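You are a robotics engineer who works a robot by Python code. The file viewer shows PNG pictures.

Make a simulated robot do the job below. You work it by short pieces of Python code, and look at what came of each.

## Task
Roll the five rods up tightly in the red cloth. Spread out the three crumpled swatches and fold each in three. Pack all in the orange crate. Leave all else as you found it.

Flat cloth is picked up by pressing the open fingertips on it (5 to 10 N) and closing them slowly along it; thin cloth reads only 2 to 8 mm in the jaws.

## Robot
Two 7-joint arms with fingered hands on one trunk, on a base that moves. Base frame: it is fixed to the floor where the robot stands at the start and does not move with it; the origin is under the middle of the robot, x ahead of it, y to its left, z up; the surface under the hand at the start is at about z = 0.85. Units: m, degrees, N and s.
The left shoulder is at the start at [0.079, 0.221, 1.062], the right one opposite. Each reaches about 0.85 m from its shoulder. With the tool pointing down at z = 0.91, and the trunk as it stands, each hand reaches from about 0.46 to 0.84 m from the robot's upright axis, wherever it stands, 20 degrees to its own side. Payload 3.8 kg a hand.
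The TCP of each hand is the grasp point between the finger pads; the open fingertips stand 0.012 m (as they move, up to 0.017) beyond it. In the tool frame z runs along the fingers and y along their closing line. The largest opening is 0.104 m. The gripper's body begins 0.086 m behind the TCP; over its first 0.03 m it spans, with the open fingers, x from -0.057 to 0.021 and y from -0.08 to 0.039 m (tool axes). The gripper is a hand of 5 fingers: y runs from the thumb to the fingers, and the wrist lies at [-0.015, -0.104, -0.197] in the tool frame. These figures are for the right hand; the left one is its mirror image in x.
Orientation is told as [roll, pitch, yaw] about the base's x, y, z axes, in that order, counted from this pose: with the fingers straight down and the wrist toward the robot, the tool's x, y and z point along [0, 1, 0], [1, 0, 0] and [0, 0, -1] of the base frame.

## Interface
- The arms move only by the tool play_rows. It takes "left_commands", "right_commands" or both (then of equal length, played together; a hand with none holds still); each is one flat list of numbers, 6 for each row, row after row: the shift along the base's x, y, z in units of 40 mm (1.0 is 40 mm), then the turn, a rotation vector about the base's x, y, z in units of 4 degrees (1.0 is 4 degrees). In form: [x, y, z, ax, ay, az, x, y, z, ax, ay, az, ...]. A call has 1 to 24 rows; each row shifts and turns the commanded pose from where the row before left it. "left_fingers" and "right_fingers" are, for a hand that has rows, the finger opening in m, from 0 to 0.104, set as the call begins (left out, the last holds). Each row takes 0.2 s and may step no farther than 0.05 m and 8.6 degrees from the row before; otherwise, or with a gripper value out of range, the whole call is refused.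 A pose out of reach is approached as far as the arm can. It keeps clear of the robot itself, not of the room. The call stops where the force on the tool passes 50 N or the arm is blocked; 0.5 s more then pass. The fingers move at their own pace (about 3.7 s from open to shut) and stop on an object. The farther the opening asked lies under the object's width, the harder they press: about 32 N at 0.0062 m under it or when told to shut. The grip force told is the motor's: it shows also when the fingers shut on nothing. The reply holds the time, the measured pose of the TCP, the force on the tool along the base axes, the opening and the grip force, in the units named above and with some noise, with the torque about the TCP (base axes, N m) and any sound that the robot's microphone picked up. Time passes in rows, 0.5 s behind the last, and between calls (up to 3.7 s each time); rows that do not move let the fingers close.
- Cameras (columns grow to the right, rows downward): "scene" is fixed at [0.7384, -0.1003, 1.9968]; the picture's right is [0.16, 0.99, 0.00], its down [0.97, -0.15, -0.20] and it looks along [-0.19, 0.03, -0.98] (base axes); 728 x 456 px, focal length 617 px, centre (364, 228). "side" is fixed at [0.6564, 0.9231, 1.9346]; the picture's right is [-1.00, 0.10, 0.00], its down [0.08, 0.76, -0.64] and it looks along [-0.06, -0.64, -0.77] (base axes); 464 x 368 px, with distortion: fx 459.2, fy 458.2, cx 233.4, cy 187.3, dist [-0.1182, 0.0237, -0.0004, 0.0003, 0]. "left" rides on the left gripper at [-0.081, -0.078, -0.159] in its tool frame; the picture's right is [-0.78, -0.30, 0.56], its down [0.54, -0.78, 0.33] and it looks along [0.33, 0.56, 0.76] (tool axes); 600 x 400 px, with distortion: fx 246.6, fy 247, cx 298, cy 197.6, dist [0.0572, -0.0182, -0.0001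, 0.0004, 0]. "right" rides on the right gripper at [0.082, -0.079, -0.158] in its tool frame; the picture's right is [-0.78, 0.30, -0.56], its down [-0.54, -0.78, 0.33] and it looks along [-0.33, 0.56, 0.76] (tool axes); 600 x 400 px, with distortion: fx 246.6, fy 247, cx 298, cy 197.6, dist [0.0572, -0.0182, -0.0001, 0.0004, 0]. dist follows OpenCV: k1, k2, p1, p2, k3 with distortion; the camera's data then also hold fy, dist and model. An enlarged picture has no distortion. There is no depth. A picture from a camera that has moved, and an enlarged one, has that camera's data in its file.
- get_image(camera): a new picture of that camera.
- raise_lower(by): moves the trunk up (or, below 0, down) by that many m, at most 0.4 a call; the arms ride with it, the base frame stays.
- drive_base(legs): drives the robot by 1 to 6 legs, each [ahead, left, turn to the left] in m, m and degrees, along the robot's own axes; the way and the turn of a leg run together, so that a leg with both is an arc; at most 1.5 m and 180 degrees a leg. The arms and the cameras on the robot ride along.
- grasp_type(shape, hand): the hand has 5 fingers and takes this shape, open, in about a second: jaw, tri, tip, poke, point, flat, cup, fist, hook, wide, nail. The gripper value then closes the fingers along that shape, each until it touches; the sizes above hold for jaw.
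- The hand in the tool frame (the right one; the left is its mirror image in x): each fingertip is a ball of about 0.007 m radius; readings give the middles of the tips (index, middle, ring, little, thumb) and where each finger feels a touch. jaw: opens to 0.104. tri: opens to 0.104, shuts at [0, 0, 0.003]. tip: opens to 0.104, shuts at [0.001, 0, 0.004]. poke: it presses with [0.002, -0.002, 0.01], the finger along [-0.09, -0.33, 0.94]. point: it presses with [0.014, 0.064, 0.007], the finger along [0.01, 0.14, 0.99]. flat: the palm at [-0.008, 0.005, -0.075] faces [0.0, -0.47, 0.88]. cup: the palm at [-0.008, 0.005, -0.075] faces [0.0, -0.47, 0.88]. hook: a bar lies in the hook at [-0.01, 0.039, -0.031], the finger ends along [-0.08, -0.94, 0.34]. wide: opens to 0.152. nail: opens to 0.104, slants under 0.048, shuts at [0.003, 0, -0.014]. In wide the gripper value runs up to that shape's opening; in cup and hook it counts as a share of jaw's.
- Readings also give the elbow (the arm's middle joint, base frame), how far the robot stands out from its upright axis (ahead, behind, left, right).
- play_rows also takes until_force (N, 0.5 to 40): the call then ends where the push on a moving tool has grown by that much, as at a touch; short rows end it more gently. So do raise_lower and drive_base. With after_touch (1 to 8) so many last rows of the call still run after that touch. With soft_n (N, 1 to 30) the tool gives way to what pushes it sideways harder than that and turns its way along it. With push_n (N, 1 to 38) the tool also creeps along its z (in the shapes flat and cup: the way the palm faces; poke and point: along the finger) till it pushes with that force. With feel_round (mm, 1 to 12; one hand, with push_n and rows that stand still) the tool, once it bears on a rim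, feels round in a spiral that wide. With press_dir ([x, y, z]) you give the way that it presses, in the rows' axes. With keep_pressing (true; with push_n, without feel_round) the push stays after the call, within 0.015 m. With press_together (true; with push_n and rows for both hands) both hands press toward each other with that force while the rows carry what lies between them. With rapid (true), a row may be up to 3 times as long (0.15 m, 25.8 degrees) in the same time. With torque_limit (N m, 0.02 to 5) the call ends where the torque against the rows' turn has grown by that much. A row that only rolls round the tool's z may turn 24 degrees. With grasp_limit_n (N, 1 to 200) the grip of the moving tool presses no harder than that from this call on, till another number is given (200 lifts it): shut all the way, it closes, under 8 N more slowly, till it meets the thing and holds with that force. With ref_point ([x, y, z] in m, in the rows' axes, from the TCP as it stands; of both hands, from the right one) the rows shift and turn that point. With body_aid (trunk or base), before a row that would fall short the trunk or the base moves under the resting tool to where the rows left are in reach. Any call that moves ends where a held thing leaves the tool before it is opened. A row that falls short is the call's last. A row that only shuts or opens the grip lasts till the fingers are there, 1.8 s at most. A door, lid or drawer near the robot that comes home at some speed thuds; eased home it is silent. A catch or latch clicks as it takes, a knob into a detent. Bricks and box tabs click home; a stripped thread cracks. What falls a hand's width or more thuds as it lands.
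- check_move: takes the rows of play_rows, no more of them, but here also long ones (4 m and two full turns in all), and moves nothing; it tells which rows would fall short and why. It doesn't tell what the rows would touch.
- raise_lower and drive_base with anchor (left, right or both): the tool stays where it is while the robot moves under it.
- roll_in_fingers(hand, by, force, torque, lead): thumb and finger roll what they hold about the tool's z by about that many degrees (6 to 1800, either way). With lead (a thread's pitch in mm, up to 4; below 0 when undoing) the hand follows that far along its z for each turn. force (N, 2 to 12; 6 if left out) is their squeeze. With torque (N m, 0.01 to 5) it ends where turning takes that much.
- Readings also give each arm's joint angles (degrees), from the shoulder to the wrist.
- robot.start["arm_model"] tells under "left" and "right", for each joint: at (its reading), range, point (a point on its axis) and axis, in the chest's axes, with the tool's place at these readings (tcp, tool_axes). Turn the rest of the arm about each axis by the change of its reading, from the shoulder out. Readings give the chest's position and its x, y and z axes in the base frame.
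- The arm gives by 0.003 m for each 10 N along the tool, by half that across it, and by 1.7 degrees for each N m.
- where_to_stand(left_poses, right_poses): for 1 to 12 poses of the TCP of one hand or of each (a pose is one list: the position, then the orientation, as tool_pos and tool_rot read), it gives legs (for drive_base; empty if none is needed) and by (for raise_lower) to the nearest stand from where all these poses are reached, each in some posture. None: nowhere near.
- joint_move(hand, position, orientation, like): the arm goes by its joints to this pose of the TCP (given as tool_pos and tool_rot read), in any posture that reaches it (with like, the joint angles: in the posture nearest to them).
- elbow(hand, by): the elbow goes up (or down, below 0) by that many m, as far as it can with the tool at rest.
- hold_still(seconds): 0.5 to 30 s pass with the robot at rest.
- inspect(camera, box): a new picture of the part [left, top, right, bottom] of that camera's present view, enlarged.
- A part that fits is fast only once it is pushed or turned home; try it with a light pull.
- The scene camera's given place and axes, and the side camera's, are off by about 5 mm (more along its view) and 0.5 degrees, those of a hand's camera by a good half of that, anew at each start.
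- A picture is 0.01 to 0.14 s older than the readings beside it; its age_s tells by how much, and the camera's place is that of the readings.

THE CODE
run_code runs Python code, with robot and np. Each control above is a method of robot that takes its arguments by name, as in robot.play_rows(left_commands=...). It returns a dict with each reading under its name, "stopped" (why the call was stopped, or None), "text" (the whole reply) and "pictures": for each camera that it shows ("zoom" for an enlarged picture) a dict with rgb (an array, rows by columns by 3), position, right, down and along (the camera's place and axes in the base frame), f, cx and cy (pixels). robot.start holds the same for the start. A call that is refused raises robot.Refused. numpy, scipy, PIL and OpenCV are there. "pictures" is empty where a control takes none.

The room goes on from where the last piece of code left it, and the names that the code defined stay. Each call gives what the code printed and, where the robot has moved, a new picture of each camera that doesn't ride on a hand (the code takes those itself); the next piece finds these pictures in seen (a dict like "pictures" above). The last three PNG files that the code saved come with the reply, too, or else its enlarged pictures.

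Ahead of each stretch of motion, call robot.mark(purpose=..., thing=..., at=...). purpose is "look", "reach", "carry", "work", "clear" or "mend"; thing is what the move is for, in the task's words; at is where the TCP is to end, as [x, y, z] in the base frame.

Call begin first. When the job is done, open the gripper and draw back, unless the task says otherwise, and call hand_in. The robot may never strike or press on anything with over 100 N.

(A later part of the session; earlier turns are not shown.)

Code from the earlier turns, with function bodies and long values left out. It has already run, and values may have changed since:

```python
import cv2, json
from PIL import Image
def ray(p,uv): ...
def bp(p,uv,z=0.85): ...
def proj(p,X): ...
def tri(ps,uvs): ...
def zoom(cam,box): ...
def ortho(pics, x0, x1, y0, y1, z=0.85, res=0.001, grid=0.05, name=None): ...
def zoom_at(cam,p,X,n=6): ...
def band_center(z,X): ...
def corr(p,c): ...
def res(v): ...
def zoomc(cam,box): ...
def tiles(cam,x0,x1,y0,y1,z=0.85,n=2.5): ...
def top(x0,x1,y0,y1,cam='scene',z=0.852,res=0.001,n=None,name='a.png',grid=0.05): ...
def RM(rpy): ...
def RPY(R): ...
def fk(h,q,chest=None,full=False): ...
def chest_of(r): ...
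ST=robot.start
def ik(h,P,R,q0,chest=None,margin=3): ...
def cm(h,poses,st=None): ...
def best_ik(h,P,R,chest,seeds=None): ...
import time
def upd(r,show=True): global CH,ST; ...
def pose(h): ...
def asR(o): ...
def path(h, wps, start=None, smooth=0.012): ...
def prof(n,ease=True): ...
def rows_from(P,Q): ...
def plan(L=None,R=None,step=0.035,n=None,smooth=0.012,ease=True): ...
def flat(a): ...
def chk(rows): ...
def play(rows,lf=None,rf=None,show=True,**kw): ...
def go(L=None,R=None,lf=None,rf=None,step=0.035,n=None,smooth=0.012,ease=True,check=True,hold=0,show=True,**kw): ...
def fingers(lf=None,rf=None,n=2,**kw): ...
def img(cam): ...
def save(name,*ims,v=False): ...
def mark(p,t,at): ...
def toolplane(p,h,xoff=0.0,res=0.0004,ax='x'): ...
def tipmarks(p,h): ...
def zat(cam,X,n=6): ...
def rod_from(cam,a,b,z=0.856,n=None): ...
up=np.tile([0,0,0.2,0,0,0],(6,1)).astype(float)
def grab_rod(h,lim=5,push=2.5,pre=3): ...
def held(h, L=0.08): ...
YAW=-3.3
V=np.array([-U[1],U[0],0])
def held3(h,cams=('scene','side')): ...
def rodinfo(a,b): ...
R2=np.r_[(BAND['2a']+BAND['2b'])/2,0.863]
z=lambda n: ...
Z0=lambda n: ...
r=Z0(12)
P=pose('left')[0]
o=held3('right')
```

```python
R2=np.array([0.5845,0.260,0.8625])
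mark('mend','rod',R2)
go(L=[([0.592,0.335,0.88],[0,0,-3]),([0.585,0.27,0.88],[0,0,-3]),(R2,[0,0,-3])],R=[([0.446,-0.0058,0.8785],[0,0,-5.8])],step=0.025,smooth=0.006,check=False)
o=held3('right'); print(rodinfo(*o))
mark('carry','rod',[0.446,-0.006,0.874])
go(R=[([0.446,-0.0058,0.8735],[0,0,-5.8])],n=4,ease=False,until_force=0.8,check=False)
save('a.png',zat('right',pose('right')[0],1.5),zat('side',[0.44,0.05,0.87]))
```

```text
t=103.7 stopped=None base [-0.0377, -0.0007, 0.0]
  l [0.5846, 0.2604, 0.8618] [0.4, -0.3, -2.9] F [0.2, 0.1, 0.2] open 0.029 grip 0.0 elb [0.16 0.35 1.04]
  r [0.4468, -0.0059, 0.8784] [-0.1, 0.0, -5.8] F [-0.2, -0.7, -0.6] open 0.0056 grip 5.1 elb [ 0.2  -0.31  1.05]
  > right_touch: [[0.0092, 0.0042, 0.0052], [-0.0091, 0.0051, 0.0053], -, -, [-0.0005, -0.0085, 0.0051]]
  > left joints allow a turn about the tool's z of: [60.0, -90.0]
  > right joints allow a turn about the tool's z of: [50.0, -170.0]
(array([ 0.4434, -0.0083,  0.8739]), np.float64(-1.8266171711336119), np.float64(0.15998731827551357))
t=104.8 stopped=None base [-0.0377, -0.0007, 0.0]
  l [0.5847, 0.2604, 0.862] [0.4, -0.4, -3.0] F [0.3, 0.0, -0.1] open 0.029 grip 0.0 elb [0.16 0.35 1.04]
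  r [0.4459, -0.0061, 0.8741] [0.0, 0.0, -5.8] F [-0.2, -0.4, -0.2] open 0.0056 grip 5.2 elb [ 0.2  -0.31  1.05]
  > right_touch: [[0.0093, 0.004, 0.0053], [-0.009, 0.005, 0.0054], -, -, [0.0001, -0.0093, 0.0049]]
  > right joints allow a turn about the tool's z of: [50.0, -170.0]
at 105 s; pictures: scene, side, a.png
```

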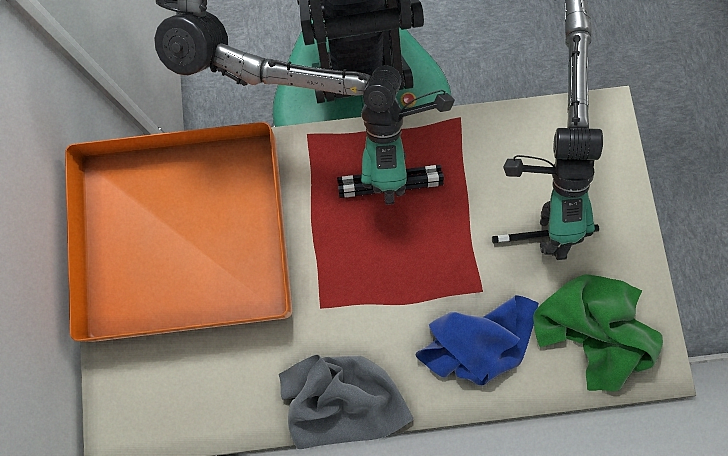

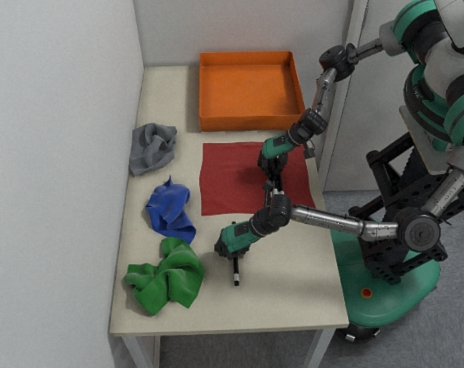

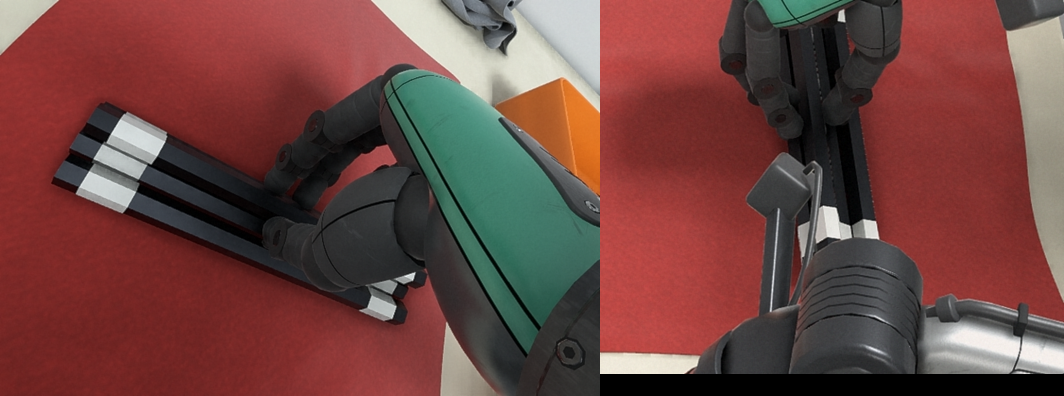

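```python
mark('clear','rod',[0.42,-0.24,0.96])
r=Z0(3); r[1,2]=r[2,2]=0.001/0.04
play({'right':r},rf=0.018,show=False)
P=pose('right')[0]
go(R=[(P+[0,0,0.05],None),([0.40,-0.235,0.965],[0,0,YAW])],step=0.03,smooth=0.012,show=False)
mark('reach','rod',R2)
grab_rod('left')
mark('carry','rod',[0.429,-0.008,0.888])
r=play({'left':up})
o=held3('left'); print(o)
top(0.34,0.52,-0.15,0.13,res=0.0003,z=0.857,name='c.png',grid=0.02)
save('a.png',zat('right',[0.436,-0.09,0.86],4),zat('side',[0.44,0.05,0.87]),img('left'))
```

```text
t=113.0 stopped=None base [-0.0377, -0.0007, 0.0]
  l [0.5843, 0.2598, 0.8605] [0.4, -0.4, -2.9] F [0.1, 0.2, 2.8] open 0.006 grip 5.3 elb [0.16 0.35 1.04]
  r [0.4, -0.2345, 0.9651] [0.2, -0.1, -3.7] F [-0.1, -0.6, 0.1] open 0.0183 grip 0.1 elb [ 0.08 -0.49  1.16]
  > left_mean force: [0.12, 0.15, 2.52]
  > left_touch: [[-0.0092, 0.0053, 0.0048], [0.009, 0.0065, 0.0045], -, -, [-0.0011, -0.0098, 0.0062]]
  > right_mean force: [-0.07, -0.58, 0.03]
  > left joints allow a turn about the tool's z of: [60.0, -90.0]
[[-0.0106, 0.0105, 0.0049], [0.0094, 0.0113, 0.0041], [0.0252, -0.0064, -0.0642], [0.0368, -0.0055, -0.0689], [-0.0007, -0.0143, 0.0041]]
t=115.4 stopped=None base [-0.0377, -0.0007, 0.0]
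  l [0.5848, 0.2595, 0.9034] [0.4, -0.4, -3.0] F [0.3, -0.7, -0.1] open 0.0058 grip 5.0 elb [0.16 0.36 1.05]
  r [0.4004, -0.2344, 0.965] [0.2, -0.1, -3.7] F [-0.1, -0.4, 0.0] open 0.0183 grip 0.0 elb [ 0.08 -0.49  1.16]
  > left_touch: [[-0.009, 0.0051, 0.0064], [0.0092, 0.0062, 0.0051], -, -, [0.0002, -0.0078, 0.0052]]
  > left joints allow a turn about the tool's z of: [70.0, -100.0]
[None, array([0.5779, 0.1812, 0.8983])]
at 115 s; pictures: scene, side, c.png, a.png
```

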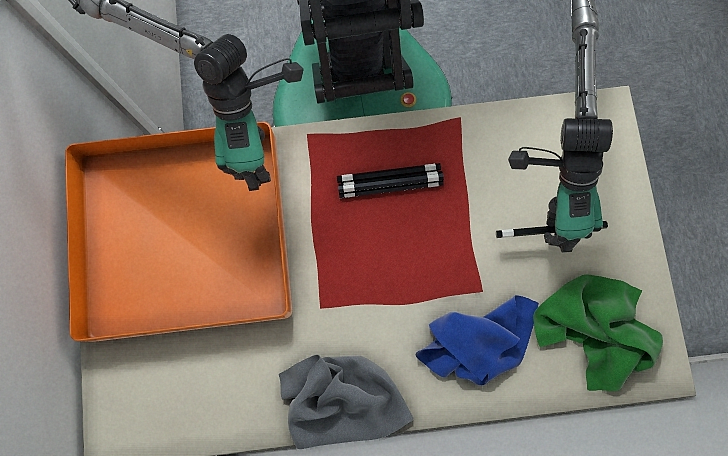

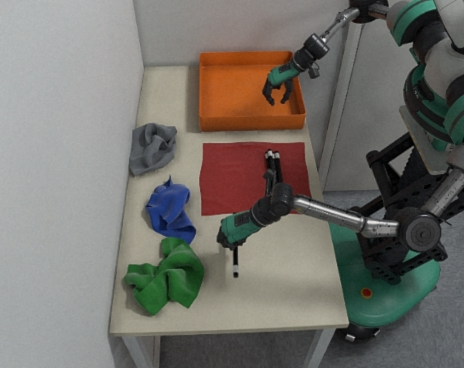

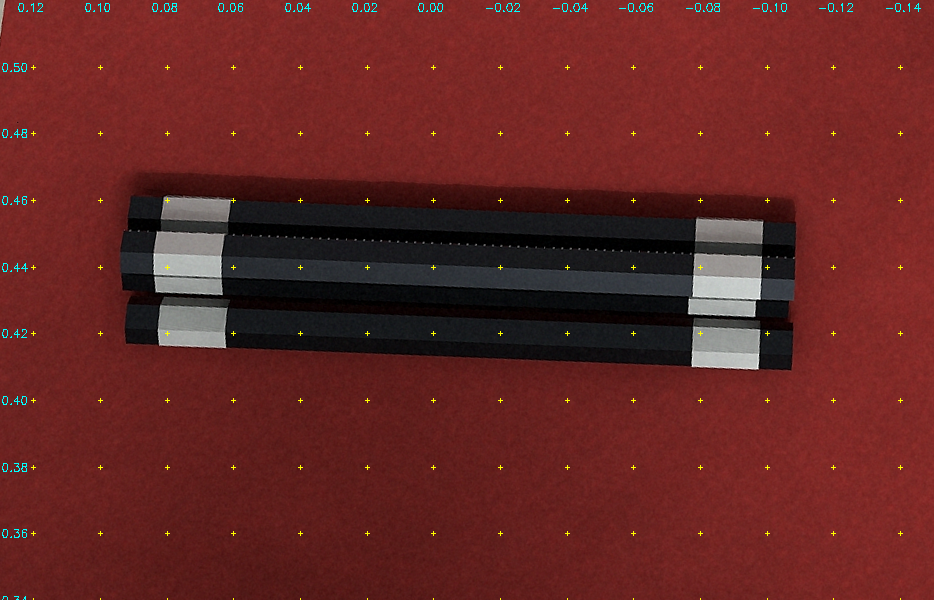

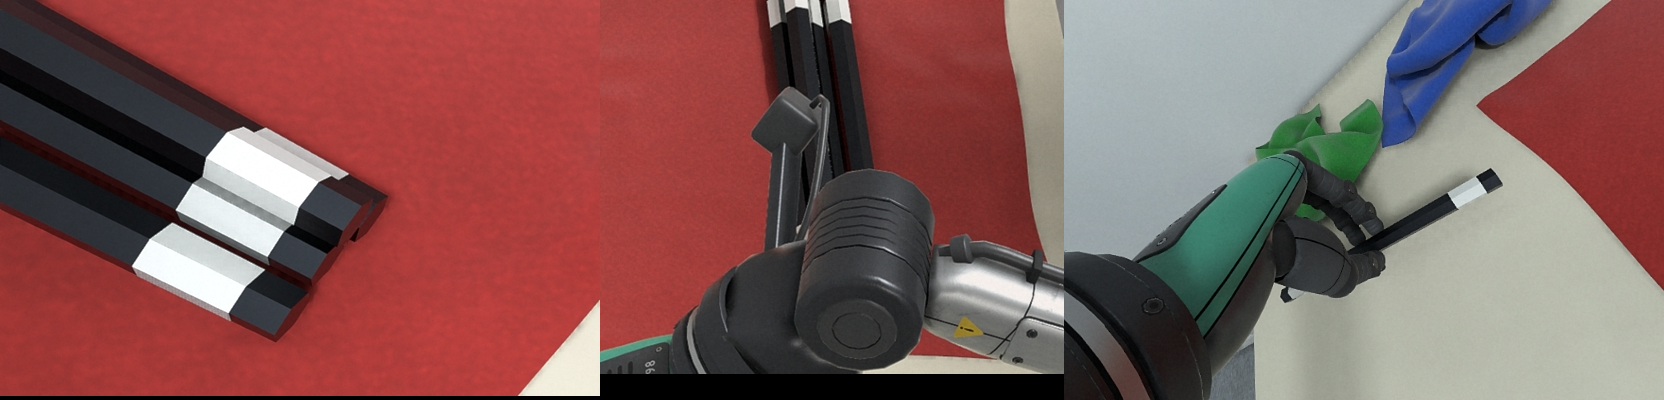

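```python
go(L=[([0.47,0.09,0.94],[0,0,-1]),([0.429,-0.005,0.925],[0,0,-0.5]),([0.429,-0.008,0.896],[0,0,-0.5])],step=0.03,smooth=0.015)
o=held3('left'); print(o)
P,R=pose('left')
ims=[]
for s in (1,-1):
    X=P+R@np.array([s*0.08,-0.001,0.0045]); ims.append(zat('scene',X)); 
save('a.png',*ims); save('b.png',zat('right',[0.43,-0.09,0.875],4),zat('side',[0.44,0.07,0.87]))
```

```text
t=118.6 stopped=None base [-0.0377, -0.0007, 0.0]
  l [0.4285, -0.0084, 0.895] [-0.2, 0.1, -0.5] F [0.2, 0.0, -0.2] open 0.0058 grip 5.2 elb [0.14 0.26 0.99]
  r [0.4003, -0.2344, 0.965] [0.2, -0.1, -3.7] F [-0.1, -0.3, -0.1] open 0.0183 grip 0.1 elb [ 0.08 -0.49  1.16]
  > left_touch: [[-0.009, 0.0063, 0.0054], [0.0092, 0.0057, 0.0052], -, -, [-0.0001, -0.0075, 0.0046]]
  > left joints allow a turn about the tool's z of: [210.0, -50.0]
[array([0.4325, 0.072 , 0.8902]), array([ 0.4259, -0.0883,  0.8908])]
at 119 s; pictures: scene, side, a.png, b.png
```

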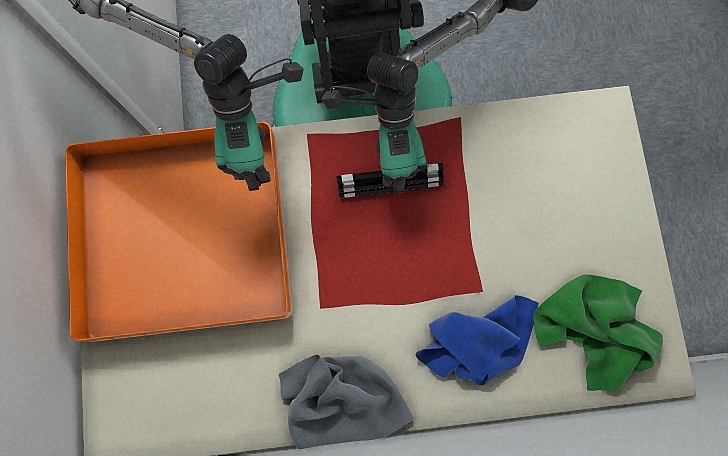

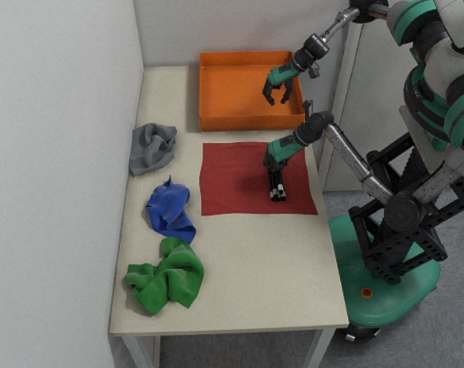

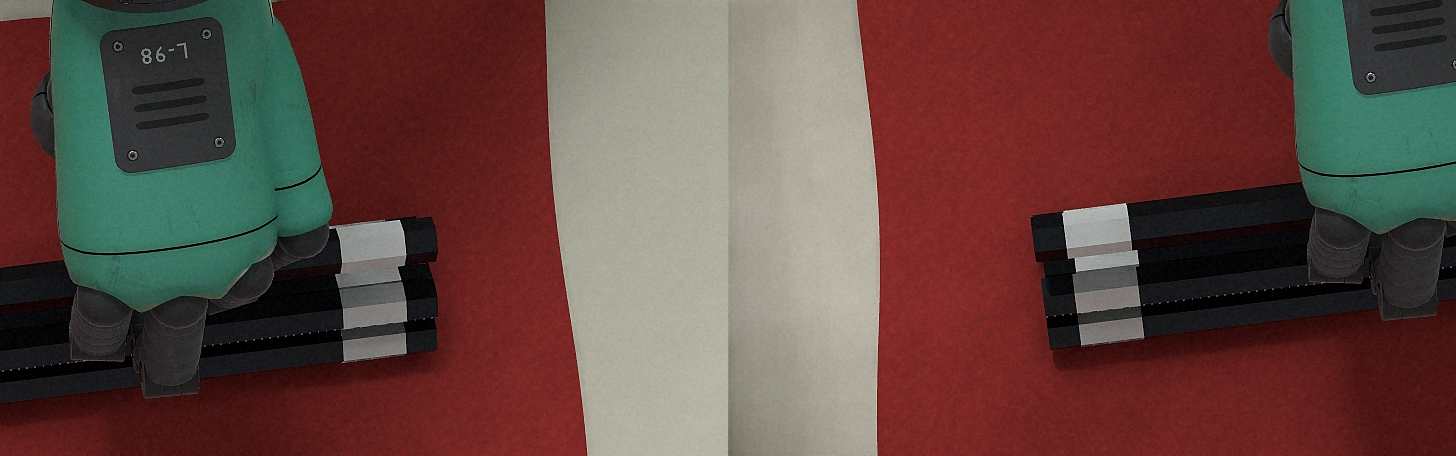

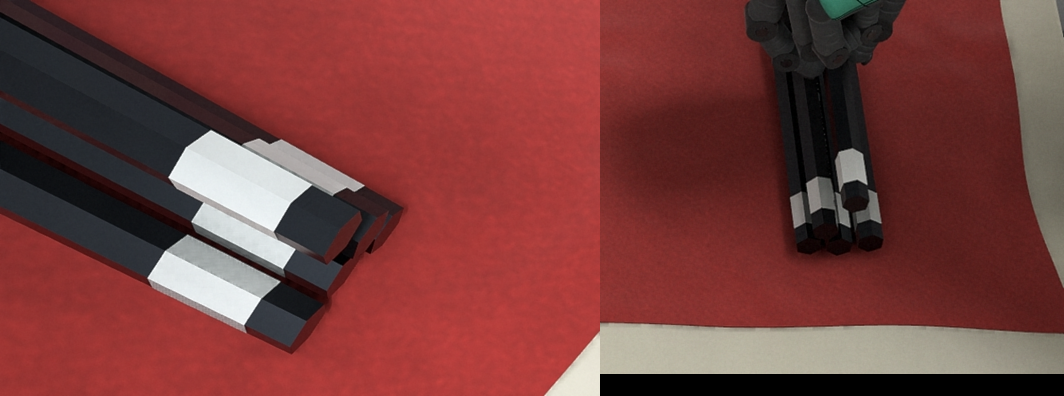

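```python
zs=zat('side',[0.44,0.07,0.87])
def onplane(p,uv,P0,n):
    d=ray(p,uv); t=((np.array(P0)-p['position'])@n)/(d@n); return p['position']+d*t[:,None]
print(onplane(zs,[(254,197),(223,223),(270,239),(239,243),(207,243)],[0.44,0.092,0.86],V))
top(0.39,0.47,-0.12,0.11,res=0.0002,z=0.8905,name='a.png',grid=0.01)
save('b.png',cv2.resize((255*(zs['rgb'][120:280,160:320]/255.)**0.55).astype(np.uint8),None,fx=4,fy=4,interpolation=cv2.INTER_CUBIC))
```

```text
[[0.4349 0.0923 0.892 ]
 [0.4487 0.0915 0.872 ]
 [0.4239 0.0929 0.8582]
 [0.4393 0.092  0.8555]
 [0.4555 0.0911 0.8561]]
at 119 s; pictures: a.png, b.png
```

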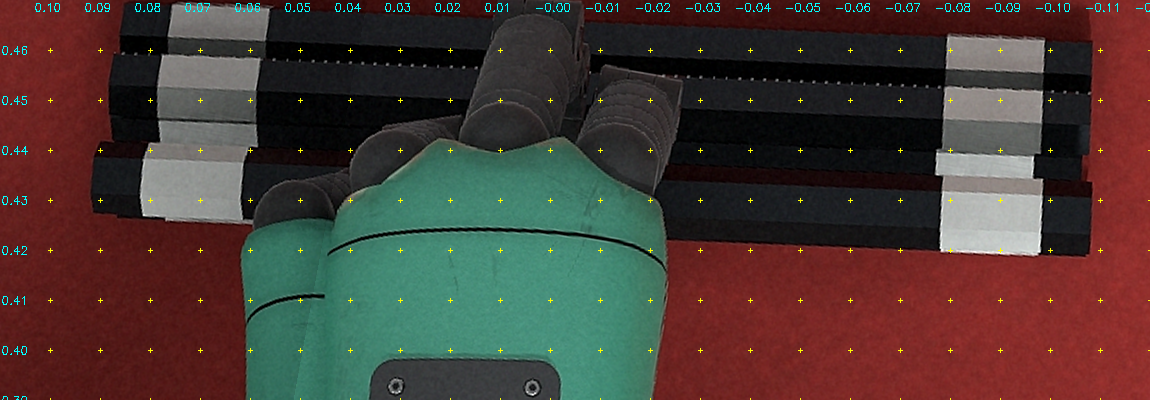

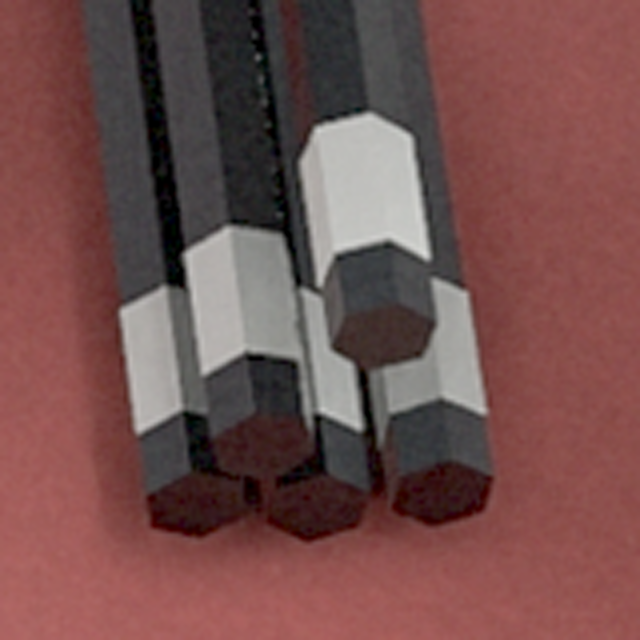

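```python
go(L=[([0.4253,-0.0080,0.8888],[0,0,-0.45])],n=4,check=False)
zs=zat('side',[0.44,0.07,0.87]); a1=cv2.resize((255*(zs['rgb'][120:280,160:320]/255.)**0.55).astype(np.uint8),None,fx=3,fy=3,interpolation=cv2.INTER_CUBIC)
mark('clear','rod',[0.425,-0.008,0.93])
fingers(lf=0.018,n=3,show=False)
P=pose('left')[0]
go(L=[(P+[0,0,0.04],None)],n=3,check=False)
zs=zat('side',[0.44,0.07,0.87]); a2=cv2.resize((255*(zs['rgb'][120:280,160:320]/255.)**0.55).astype(np.uint8),None,fx=3,fy=3,interpolation=cv2.INTER_CUBIC)
save('a.png',a1,a2,zat('right',[0.43,-0.09,0.865],4))
top(0.30,0.52,-0.18,0.18,res=0.0004,z=0.857,name='c.png',grid=0.02)
```

```text
t=119.7 stopped=None base [-0.0377, -0.0007, 0.0]
  l [0.4253, -0.007, 0.8895] [0.2, 0.0, -0.5] F [0.1, -0.5, -0.4] open 0.0058 grip 5.1 elb [0.14 0.26 0.99]
  r [0.4003, -0.2345, 0.965] [0.2, -0.1, -3.7] F [-0.2, -0.5, -0.2] open 0.0183 grip 0.1 elb [ 0.08 -0.49  1.16]
  > left_touch: [[-0.0092, 0.0061, 0.006], [0.0087, 0.0064, 0.0055], -, -, [-0.0013, -0.008, 0.0046]]
  > left joints allow a turn about the tool's z of: [210.0, -50.0]
t=122.3 stopped=None base [-0.0377, -0.0007, 0.0]
  l [0.4253, -0.0074, 0.9295] [0.2, 0.0, -0.6] F [0.1, -0.1, 0.1] open 0.0187 grip 0.0 elb [0.15 0.26 1.  ]
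  r [0.4002, -0.2345, 0.965] [0.2, -0.1, -3.7] F [-0.1, -0.4, -0.1] open 0.0183 grip 0.2 elb [ 0.08 -0.49  1.16]
  > left joints allow a turn about the tool's z of: [220.0, -40.0]
at 122 s; pictures: scene, side, a.png, c.png
```

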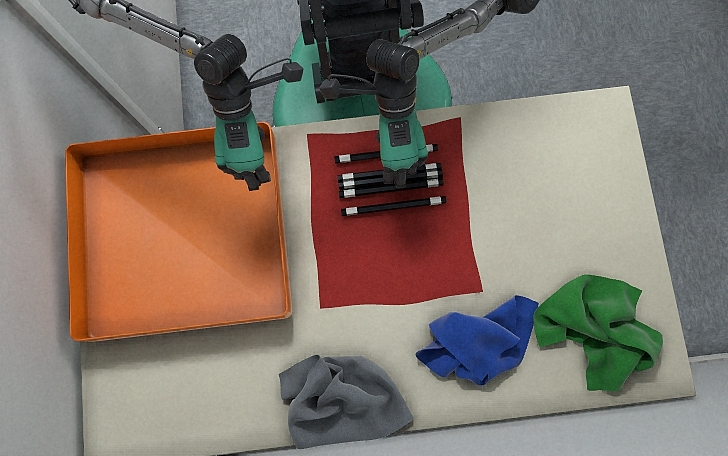

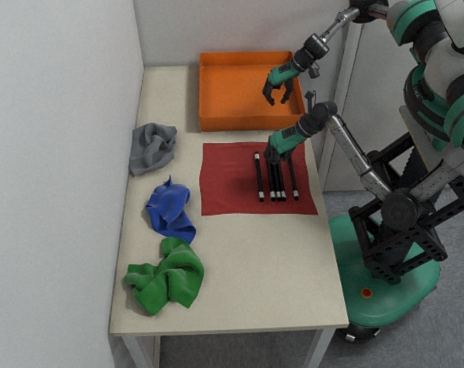

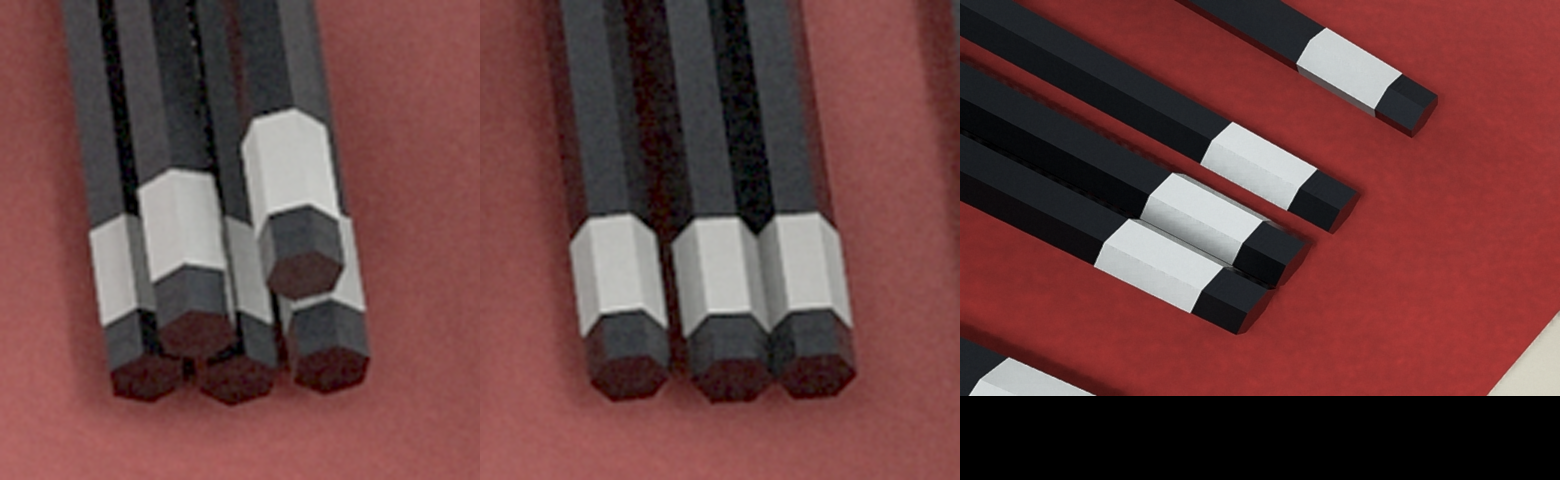

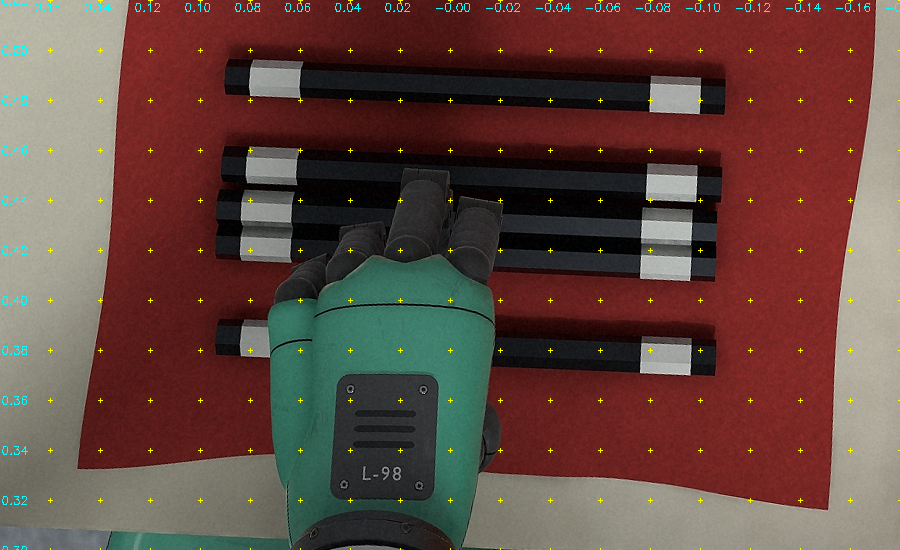

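```python
import shutil, importlib, os
print([ (t,shutil.which(t)) for t in ('gcc','cc','g++','clang','tcc')], os.cpu_count())
for m in ('numba','matplotlib'):
    try: importlib.import_module(m); print(m,'ok')
    except Exception as e: print(m,'no')
```

```text
[('gcc', None), ('cc', None), ('g++', None), ('clang', None), ('tcc', None)] 2
numba no
matplotlib no
at 122 s; pictures: none, as the robot has not moved
```

```python
class Sim:
    def __init__(s,nodes,rods,mu_rr=0.3,mu_cr=0.6,mu_t=0.5,mu_cc=0.6,mu_f=1.0,l=0.015):
        s.N=N=len(nodes); s.ds=0.34/(N-1); s.nd=4
        s.nh=2; nf=s.nh*2*s.nd
        s.x=np.vstack([nodes,rods,np.tile([0,0.5],(2*s.nh,1))]).astype(float); s.v=np.zeros_like(s.x); s.w=np.zeros(5)
        s.m=np.r_[np.full(N,0.004),np.full(5,0.045),np.full(2*s.nh,0.03)]; s.W=np.r_[np.full(N,0.59*s.ds),np.full(5,0.44),np.zeros(2*s.nh)]
        s.body=np.r_[np.arange(N+5),N+5+np.repeat(np.arange(2*s.nh),s.nd)]
        s.r=np.r_[np.full(N,0.0007),np.full(5,0.007),np.full(nf,0.007)]; s.M=len(s.r); s.off=np.zeros((s.M,2))
        s.kind=np.r_[np.zeros(N,int),np.ones(5,int),np.full(nf,2)]; s.mus=np.array([mu_cc,mu_cr,mu_f]); s.muf=np.array([mu_t,0.4,0.6]); s.mu_rr=mu_rr; s.mu_f=mu_f
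        s.B=0.59*l**3; s.S={}; s.t=0; s.hand=[np.array([0,0.5,0,0.05]) for _ in range(s.nh)]; s.lim=[8,8]; s.o=[0.05,0.05]; s.sq=[0,0]; s.fz=[0,0]; s.snap=[]
        s.T=np.zeros((s.M,N+s.M+1))
    def tips(s,i):
        x,z,th,_=s.hand[i]; o=s.o[i]; t=np.radians(th); ey=np.array([np.cos(t),-np.sin(t)]); ez=np.array([-np.sin(t),-np.cos(t)])
        a=np.radians(np.interp(o,[0.01,0.03,0.1],[45,35,0])); out=[]
        for j,sg in enumerate((1,-1)):
            out.append(np.array([x,z])+ey*sg*(o/2+0.007)+ez*0.0045)
            k=s.N+5+(2*i+j)*s.nd; d=np.arange(s.nd)[:,None]*0.007
            s.off[k:k+s.nd]=d*(ey*sg*np.sin(a)-ez*np.cos(a))
        return out,ey
    def place(s,i,h):
        s.hand[i]=np.array(h,float); s.o[i]=h[3]; s.x[s.N+5+2*i:s.N+7+2*i]=s.tips(i)[0]
    def pairs(s):
        N=s.N; p=s.x[s.body]+s.off; mid=(p[:N-1]+p[1:N])/2
        D=np.linalg.norm(p[:,None]-mid[None],axis=2)<s.r[:,None]+s.ds/2+0.003
        I,J=np.nonzero(D); k=(I>=N)|(np.abs(I-J-0.5)>2); I,J=I[k],J[k]
        D=np.linalg.norm(p[N:,None]-p[None,N:N+5],axis=2)<0.017; A,B=np.nonzero(D); A+=N;B+=N; k=A>B; A,B=A[k],B[k]
        F=np.nonzero(p[:,1]<s.r+0.002)[0]; s.pr=(I,J,A,B,F)
        s.a=np.r_[I,A,F]; s.col=np.r_[J,N+B,np.full(len(F),N+s.M)]
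        s.mu=np.r_[s.mus[s.kind[I]],np.where(s.kind[A]==1,s.mu_rr,s.mu_f),s.muf[s.kind[F]]]
        s.b1=np.r_[J,B,np.zeros(len(F),int)]; s.b2=np.r_[J+1,B,np.zeros(len(F),int)]; s.nf=np.r_[np.ones(len(I)+len(A)),np.zeros(len(F))]
        s.rs=s.r[s.a]+np.r_[np.full(len(I),0.0007),np.full(len(A),0.007),np.zeros(len(F))]; s.ba=s.body[s.a]
    def run(s,T,targets,dt=2e-4,anchor=False):
        N=s.N; n=int(T/dt); h0=[h.copy() for h in s.hand]; nb=len(s.x); K=1.2e4
        for it in range(n):
            if it%10==0:
                tg=[]
                for i in range(s.nh):
                    if targets.get(i) is not None:
                        t=targets[i]; u=(it+10)/n; s.hand[i]=np.array(t(u),float) if callable(t) else np.r_[h0[i][:3]+(np.array(t[:3])-h0[i][:3])*u,t[3]]
                    e=s.hand[i][3]-s.o[i]; st=0.05*10*dt
                    if e>0 or s.sq[i]<s.lim[i]: s.o[i]+=np.clip(e,-st,st)
                    elif s.sq[i]>s.lim[i]*1.3: s.o[i]+=st*0.5
                    tp,ey=s.tips(i); tg+=tp; d=(s.x[N+5+2*i:N+7+2*i]-tp)*5000; s.sq[i]=0.7*s.sq[i]+0.3*(d[0]-d[1])@ey/2; s.fz[i]=d.sum(0)
                tg=np.array(tg)
                if it%30==0: s.pairs()
            x,v=s.x,s.v; I,J,A,B,F=s.pr; p=x[s.body]+s.off; f=np.zeros((nb,2)); f[:,1]-=s.W
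            e=x[1:N]-x[:N-1]; L=np.hypot(e[:,0],e[:,1]); eu=e/L[:,None]; fs=(3e4*(L-s.ds)+1.0*((v[1:N]-v[:N-1])*eu).sum(1))[:,None]*eu; f[:N-1]+=fs; f[1:N]-=fs
            c=(x[2:N]-2*x[1:N-1]+x[:N-2])*(s.B/s.ds**3); f[2:N]-=c; f[:N-2]-=c; f[1:N-1]+=2*c
            d=p[I]-x[J]; u=np.clip((d*eu[J]).sum(1)/L[J],0,1); d=d-u[:,None]*e[J]
            d=np.vstack([d,p[A]-p[B],np.c_[np.zeros(len(F)),np.maximum(p[F,1],1e-6)]]); u=np.r_[u,np.zeros(len(A)+len(F))]
            dist=np.hypot(d[:,0],d[:,1])+1e-12; nn=d/dist[:,None]; pen=s.rs-dist
            if len(F): pen[-len(F):]=s.r[F]-p[F,1]
            w1=(1-u)*s.nf; w2=u*s.nf; vr=v[s.ba]-w1[:,None]*v[s.b1]-w2[:,None]*v[s.b2]
            ww=np.zeros(nb); ww[N:N+5]=s.w*0.007
            vn=(vr*nn).sum(1); vt=-vr[:,0]*nn[:,1]+vr[:,1]*nn[:,0]-ww[s.ba]-ww[s.b1]*s.nf
            fn=np.where(pen>0,np.maximum(K*pen-2.0*vn,0),0)
            ts=np.clip(s.T[s.a,s.col]+vt*dt*K*0.6,-s.mu*fn,s.mu*fn); s.T[s.a,s.col]=ts; ft=-np.clip(ts+0.7*vt,-s.mu*fn,s.mu*fn)
            fx=fn*nn[:,0]-ft*nn[:,1]; fy=fn*nn[:,1]+ft*nn[:,0]; idx=np.r_[s.ba,s.b1,s.b2]
            f[:,0]+=np.bincount(idx,np.r_[fx,-w1*fx,-w2*fx],nb); f[:,1]+=np.bincount(idx,np.r_[fy,-w1*fy,-w2*fy],nb)
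            tq=-(np.bincount(s.ba,ft,nb)+np.bincount(s.b1,ft*s.nf,nb))[N:N+5]*0.007-0.007*0.012*np.tanh(s.w/0.3)
            f[N+5:]+=5000*(tg-x[N+5:])-20*v[N+5:]; f[:N]-=0.03*v[:N]
            v+=f/s.m[:,None]*dt; s.w+=tq/(0.045*0.007**2*0.6)*dt
            if anchor: v[N-1]=0
            x+=v*dt
        s.t+=T
    def shot(s,label=''):
        sc=2200; p=s.x[s.body]+s.off; cx=p[s.N:s.N+5,0].mean(); im=np.full((150,280,3),255,np.uint8); P=lambda q:(int(140+(q[0]-cx)*sc),int(140-q[1]*sc))
        cv2.line(im,(0,140),(280,140),(150,150,150),1)
        for i in range(s.N,s.M): cv2.circle(im,P(p[i]),int(0.007*sc),(40,40,40) if i<s.N+5 else ((0,160,0) if i<s.N+5+2*s.nd else (0,0,220)),-1 if i<s.N+5 else 1)
        cv2.polylines(im,[np.array([P(q) for q in p[:s.N]])],False,(220,0,0),2,cv2.LINE_AA); cv2.circle(im,P(p[0]),3,(255,150,0),-1)
        cv2.putText(im,'%s x%.3f o%.3f q%.0f z%.0f'%(label,cx,s.o[0],s.sq[0],np.ravel(s.fz[0])[-1]),(2,12),0,0.4,(0,0,0),1); s.snap.append(im)
def sheet(snaps,name,nc=5):
    sn=snaps+[np.full_like(snaps[0],255)]*(-len(snaps)%nc); Image.fromarray(np.vstack([np.hstack(sn[i:i+nc]) for i in range(0,len(sn),nc)])).save(name)
def flat_start(tail=0.0,x1=0.41,**kw):
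    r=0.0078; zc=0.0085; pts=[(x1+0.056+r+tail+1e-5,0.0022)] if tail>0 else []
    pts+=[(x1+0.056+r,0.003)]+[(x1+0.056+r*np.cos(a),zc+r*np.sin(a)) for a in np.linspace(0,np.pi/2,8)]+[(x1+r*np.cos(a),zc+r*np.sin(a)) for a in np.linspace(np.pi/2,1.5*np.pi,16)]+[(1.0,0.0007)]
    pts=np.array(pts); L=np.r_[0,np.cumsum(np.linalg.norm(np.diff(pts,axis=0),axis=1))]; t=np.linspace(0,0.34,62)
    return Sim(np.c_[np.interp(t,L,pts[:,0]),np.interp(t,L,pts[:,1])],[(x1+0.014*i,zc) for i in range(5)],**kw)
def stroke(s,th0,th1,oc,lim=6,pre=None,hf=0.0095,adv=0.0,shots=True):
    c=s.x[s.N:s.N+5]; xf=c[:,0].max()+0.007+0.003; xr=c[:,0].min()-0.007-0.003; o=min(0.104,xf-xr+0.008); s.lim[0]=lim
    def H(fx,fz,th,o,ot):  # pose from the finger tip's centre
        t=np.radians(th); ey=np.array([np.cos(t),-np.sin(t)]); ez=np.array([-np.sin(t),-np.cos(t)]); p=np.array([fx,fz])-ey*(o/2+0.007)-ez*0.0045; return [p[0],p[1],th,ot]
    fz0=hf+max(0,-(o+0.014)*np.sin(np.radians(th0))); f0=xf+0.011
    s.place(0,H(f0,fz0+0.035,th0,o,o)); s.run(0.3,{0:H(f0,fz0,th0,o,o)})
    s.run(0.25,{0:lambda u:H(f0-0.004*u,fz0,th0,s.o[0],oc)})
    if shots: s.shot('grip')
    for k in range(2):
        s.run(0.6,{0:lambda u:H(f0-0.004+adv*(k+u)/2,hf+max(0,-(s.o[0]+0.014)*np.sin(np.radians(th0+(th1-th0)*(k+u)/2))),th0+(th1-th0)*(k+u)/2,s.o[0],oc)})
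        if shots or k: s.shot('turn')
    h=s.hand[0].copy(); fx=f0-0.004+adv; o1=s.o[0]+0.012
    s.run(0.5,{0:lambda u:H(fx+0.03*u,hf+0.012*u,th1,s.o[0],o1)}); s.place(0,[0,0.5,0,0.05]); s.run(0.3,{}); s.shot('free')
t0=time.time(); s=flat_start(tail=0.012); s.run(0.2,{}); s.shot('start'); stroke(s,0,65,0.03); print(time.time()-t0)
stroke(s,-15,65,0.03); stroke(s,-15,65,0.03); sheet(s.snap,'a.png'); print(time.time()-t0)
```

```text
2.180236339569092
6.263400554656982
at 122 s; pictures: a.png
```

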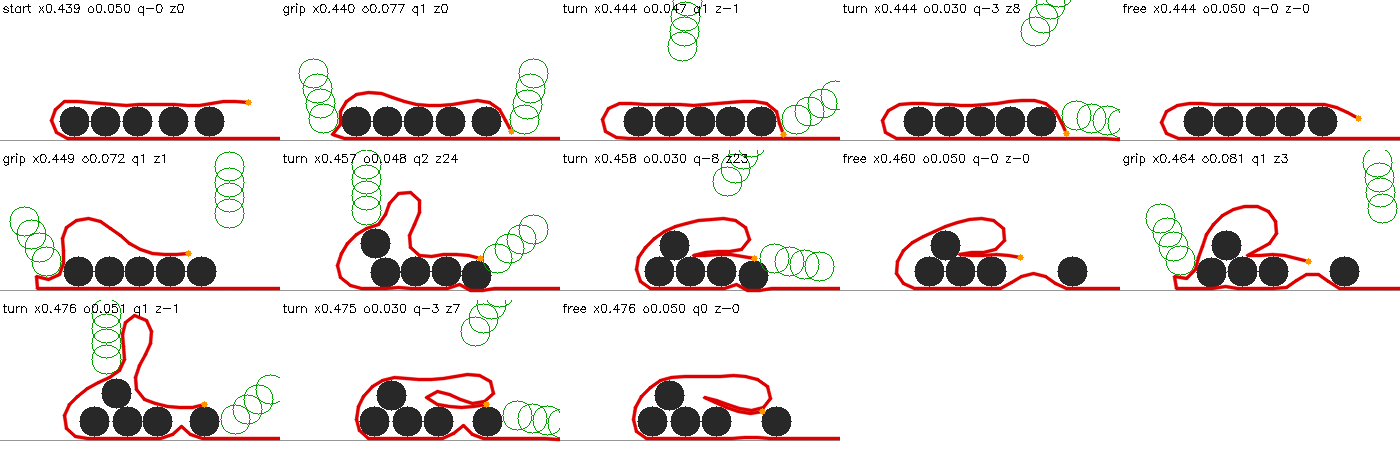

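```python
def hull_start(rods,tail=0.0,slack=0.001,**kw):
    rods=np.array(rods); r=0.0078+slack; an=np.linspace(0,1.5*np.pi,60); xf=rods[:,0].max()+r
    pts=[(xf+tail+1e-5,0.0022)] if tail>0 else []
    pts+=[(xf,0.003)]
    for a in an:
        d=np.array([np.cos(a),np.sin(a)]); q=rods[np.argmax(rods@d+1e-6*rods@np.array([-d[1],d[0]]))]+r*d; pts.append((q[0],max(q[1],0.0007)))
    pts=np.array(pts+[(1.0,0.0007)]); L=np.r_[0,np.cumsum(np.linalg.norm(np.diff(pts,axis=0),axis=1))]; t=np.linspace(0,0.34,62)
    return Sim(np.c_[np.interp(t,L,pts[:,0]),np.interp(t,L,pts[:,1])],rods,**kw)
flatc=np.c_[np.linspace(0.33,0.67,62),np.full(62,0.0007)]
for mu in (0.3,0.45,0.7,1.0):
    o=[]
    for gap,h,dx in ((0.0023,0.0145,0.002),(0.0023,0.0145,0),(0,0.0145,-0.0007),(0,0.008,-0.0007),(0,0.003,-0.0007),(0,0.0,0)):
        s=Sim(flatc,[(0.42-gap,0.0084),(0.434,0.0084),(0.448,0.0084),(0.441,0.02053),(0.427-gap/2+dx,0.02053+h)],mu_rr=mu); s.run(0.5,{}); o.append(int((s.x[62:67,1]>0.016).sum()))
    print(mu,o)
P32=[(0.42,0.0084),(0.434,0.0084),(0.448,0.0084),(0.441,0.02053),(0.427,0.02053)]
P41=[(0.413,0.0084),(0.427,0.0084),(0.441,0.0084),(0.455,0.0084),(0.434,0.02053)]
def stroke(s,th0,th1,oc,lim=6,hf=0.0095,adv=0.0,shots=True,T=1.0):
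    c=s.x[s.N:s.N+5]; xf=c[:,0].max()+0.007+0.003; xr=c[:,0].min()-0.007-0.003; o=min(0.104,xf-xr+0.008); s.lim[0]=lim
    def H(fx,fz,th,o,ot):
        t=np.radians(th); ey=np.array([np.cos(t),-np.sin(t)]); ez=np.array([-np.sin(t),-np.cos(t)]); p=np.array([fx,fz])-ey*(o/2+0.007)-ez*0.0045; return [p[0],p[1],th,ot]
    fz0=hf+max(0,-(o+0.014)*np.sin(np.radians(th0))); f0=xf+0.011
    s.place(0,H(f0,fz0+0.035,th0,o,o)); s.run(0.3,{0:H(f0,fz0,th0,o,o)})
    s.run(0.45,{0:lambda u:H(f0-0.006*u,fz0,th0,s.o[0],oc)})
    if shots: s.shot('grip')
    for k in range(2):
        s.run(T,{0:lambda u:H(f0-0.006+adv*(k+u)/2,hf+max(0,-(s.o[0]+0.014)*np.sin(np.radians(th0+(th1-th0)*(k+u)/2))),th0+(th1-th0)*(k+u)/2,s.o[0],oc)})
        if shots or k: s.shot('turn')
    fx=f0-0.006+adv; o1=s.o[0]+0.012
    s.run(0.5,{0:lambda u:H(fx+0.03*u,hf+0.012*u,th1,s.o[0],o1)}); s.place(0,[0,0.5,0,0.05]); s.run(0.3,{}); s.shot('free')
sn=[]
for mu in (0.35,0.8):
    s=hull_start(P32,tail=0.008,mu_rr=mu); s.run(0.2,{}); s.shot('start'); stroke(s,0,70,0.02); stroke(s,0,70,0.02,shots=False); stroke(s,0,70,0.02,shots=False); s.shot(); sn+=s.snap
sheet(sn,'a.png')
```

```text
0.3 [0, 0, 0, 0, 0, 2]
0.45 [0, 0, 2, 2, 2, 2]
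0.7 [2, 2, 2, 2, 2, 2]
1.0 [1, 2, 2, 1, 2, 2]
at 122 s; pictures: a.png
```

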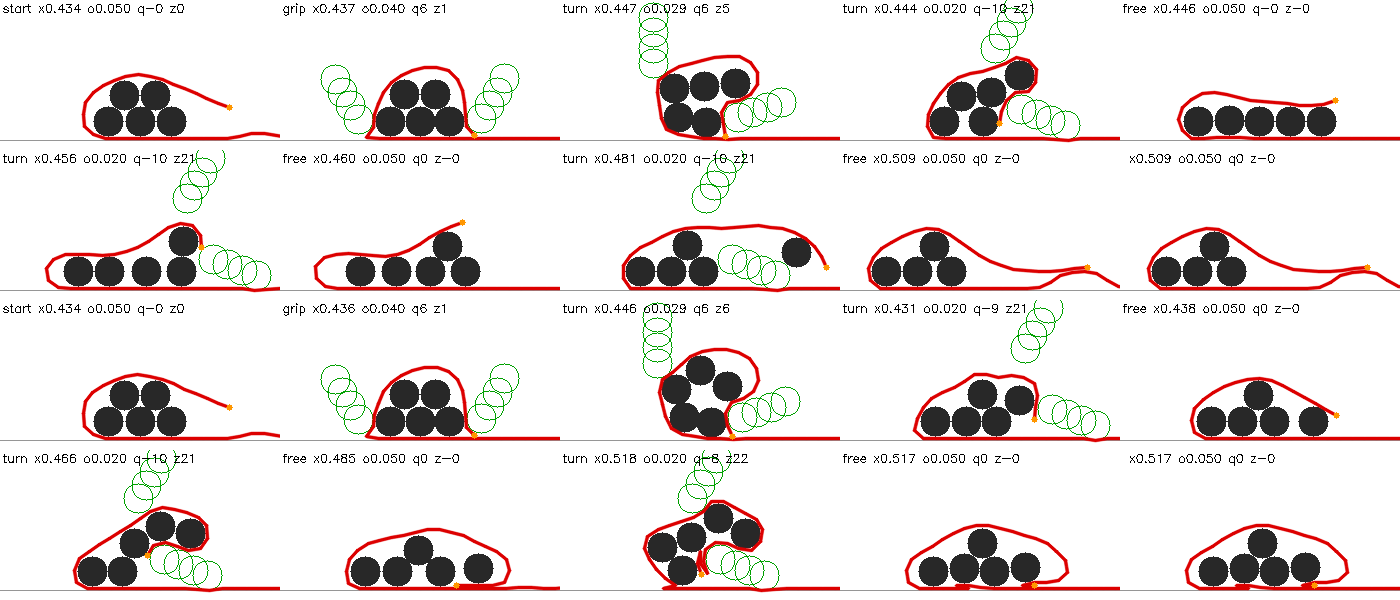

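```python
from scipy.spatial import ConvexHull
def core_start(tail=0.026,others=(0.433,0.447,0.461,0.485),top=None,**kw):
    x1=0.33+0.0366+tail; r=0.0078; zc=0.0085
    pts=[(x1+r+max(tail-0.008,0.001),0.0022),(x1+r+0.003,0.003)]+[(x1+r*np.cos(a),zc+r*np.sin(a)) for a in np.linspace(0,1.5*np.pi,24)]+[(1.0,0.0007)]
    pts=np.array(pts); L=np.r_[0,np.cumsum(np.linalg.norm(np.diff(pts,axis=0),axis=1))]; t=np.linspace(0,0.34,62)
    rods=[(x1,zc)]+[(x,zc) for x in others]
    if top is not None: rods[-1]=(top,0.02065)
    s=Sim(np.c_[np.interp(t,L,pts[:,0]),np.interp(t,L,pts[:,1])],rods,**kw); s.x1=x1; return s
def HC(cx,cz,th,o):
    t=np.radians(th); return [cx+np.sin(t)*0.0045,cz+np.cos(t)*0.0045,th,o]
def flat_roll(s,dist,force=2.0,T=None,shots=2):
    # a flat hand as a chain of discs, force-guided in height
    p=s.x[:s.N]; h=max(p[:,1].max(),0.02); s.flat=dict(x=s.x[s.N:s.N+5,0].mean(),z=s.x[s.N:s.N+5,1].max()+0.016)
    old=s.tips
    def tips(i):
        if i==0: return old(0)
        k=s.N+5+2*s.nd; s.off[k:k+2*s.nd]=np.c_[np.tile(np.arange(s.nd),2)*0.03,np.zeros(2*s.nd)]*0
        return old(1)
    return
def belt_roll(s,dist,force=2.0,T=2.0):
    # flat hand: large discs stand in for the plate and follow the roll; their surface moves like the plate
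    pass
def run_core(wps,mu_rr=0.4,anchor=True,shots=True,**kw):
    s=core_start(mu_rr=mu_rr,**kw); s.lim[0]=8; s.place(0,HC(s.x1,0.0095,0,0.0175)); s.run(0.3,{0:HC(s.x1,0.009,0,0.0)},anchor=anchor); Tm=0
    for cx,cz,th,T in wps:
        for k in range(4):
            h=s.hand[0]; g=HC(cx,cz,th,0.0); u=1/(4-k); s.run(T/4,{0:list(h[:3]+(np.array(g[:3])-h[:3])*u)+[0.0]},anchor=anchor); Tm=max(Tm,-s.fz[0][0])
        if shots: s.shot('T%.1f'%(-s.fz[0][0]))
    cx,cz,th,_=wps[-1]; s.run(0.25,{0:HC(cx+0.003,cz+0.004,th,0.028)},anchor=anchor); s.run(0.3,{0:HC(cx+0.035,cz+0.02,th,0.028)},anchor=anchor); s.place(0,[0,0.5,0,0.05]); s.run(0.4,{}); s.Tm=Tm
    s.shot('Tm%.1f'%Tm); return s
sn=[]
for mu in (0.3,0.5):
    s=run_core([(0.40,0.042,0,0.4),(0.47,0.042,40,0.8),(0.50,0.030,50,0.6),(0.515,0.022,50,0.6),(0.53,0.019,50,0.6),(0.545,0.019,50,0.6),(0.56,0.019,50,0.6),(0.575,0.019,50,0.6),(0.59,0.019,50,0.6)],mu_rr=mu); sn+=s.snap
sheet(sn,'a.png')
```

```text
at 122 s; pictures: a.png
```

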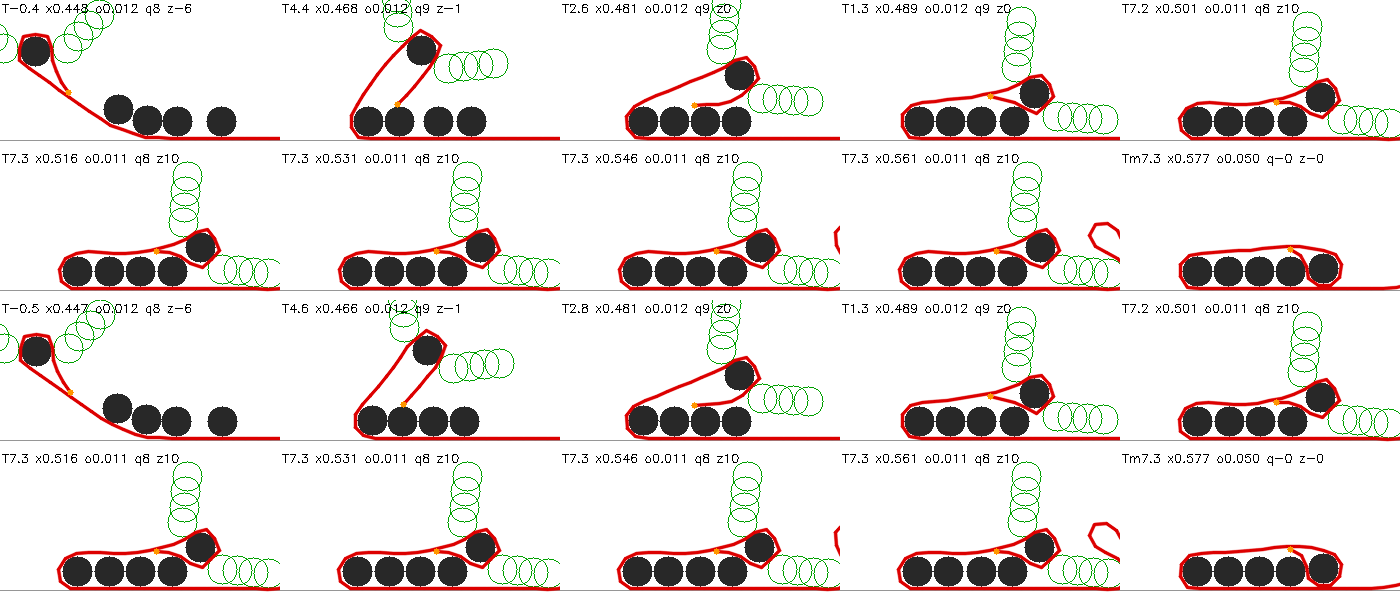

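```python
import inspect as _i
src=open(__file__).read() if False else None
_run=Sim.run
def patch():
    import types
    code=_run.__code__
    consts=tuple(6 if (isinstance(c,int) and c==20) else c for c in code.co_consts)
    Sim.run=types.FunctionType(code.replace(co_consts=consts),_run.__globals__,'run',_run.__defaults__)
patch()
sn=[]
for kw,wp in ((dict(),[(0.40,0.042,0,0.4),(0.47,0.042,30,0.8),(0.505,0.024,40,0.8),(0.52,0.020,40,0.6),(0.535,0.020,40,0.6),(0.55,0.020,40,0.6),(0.565,0.020,40,0.6),(0.58,0.020,40,0.6),(0.595,0.020,40,0.6)]),
              (dict(),[(0.40,0.042,0,0.4),(0.47,0.042,30,0.8),(0.505,0.030,55,0.8),(0.52,0.027,55,0.6),(0.535,0.027,55,0.6),(0.55,0.027,55,0.6),(0.565,0.027,55,0.6),(0.58,0.027,55,0.6),(0.595,0.027,55,0.6)])):
    s=run_core(wp,mu_rr=0.4,**kw); sn+=s.snap
sheet(sn,'a.png')
```

```text
at 122 s; pictures: a.png
```

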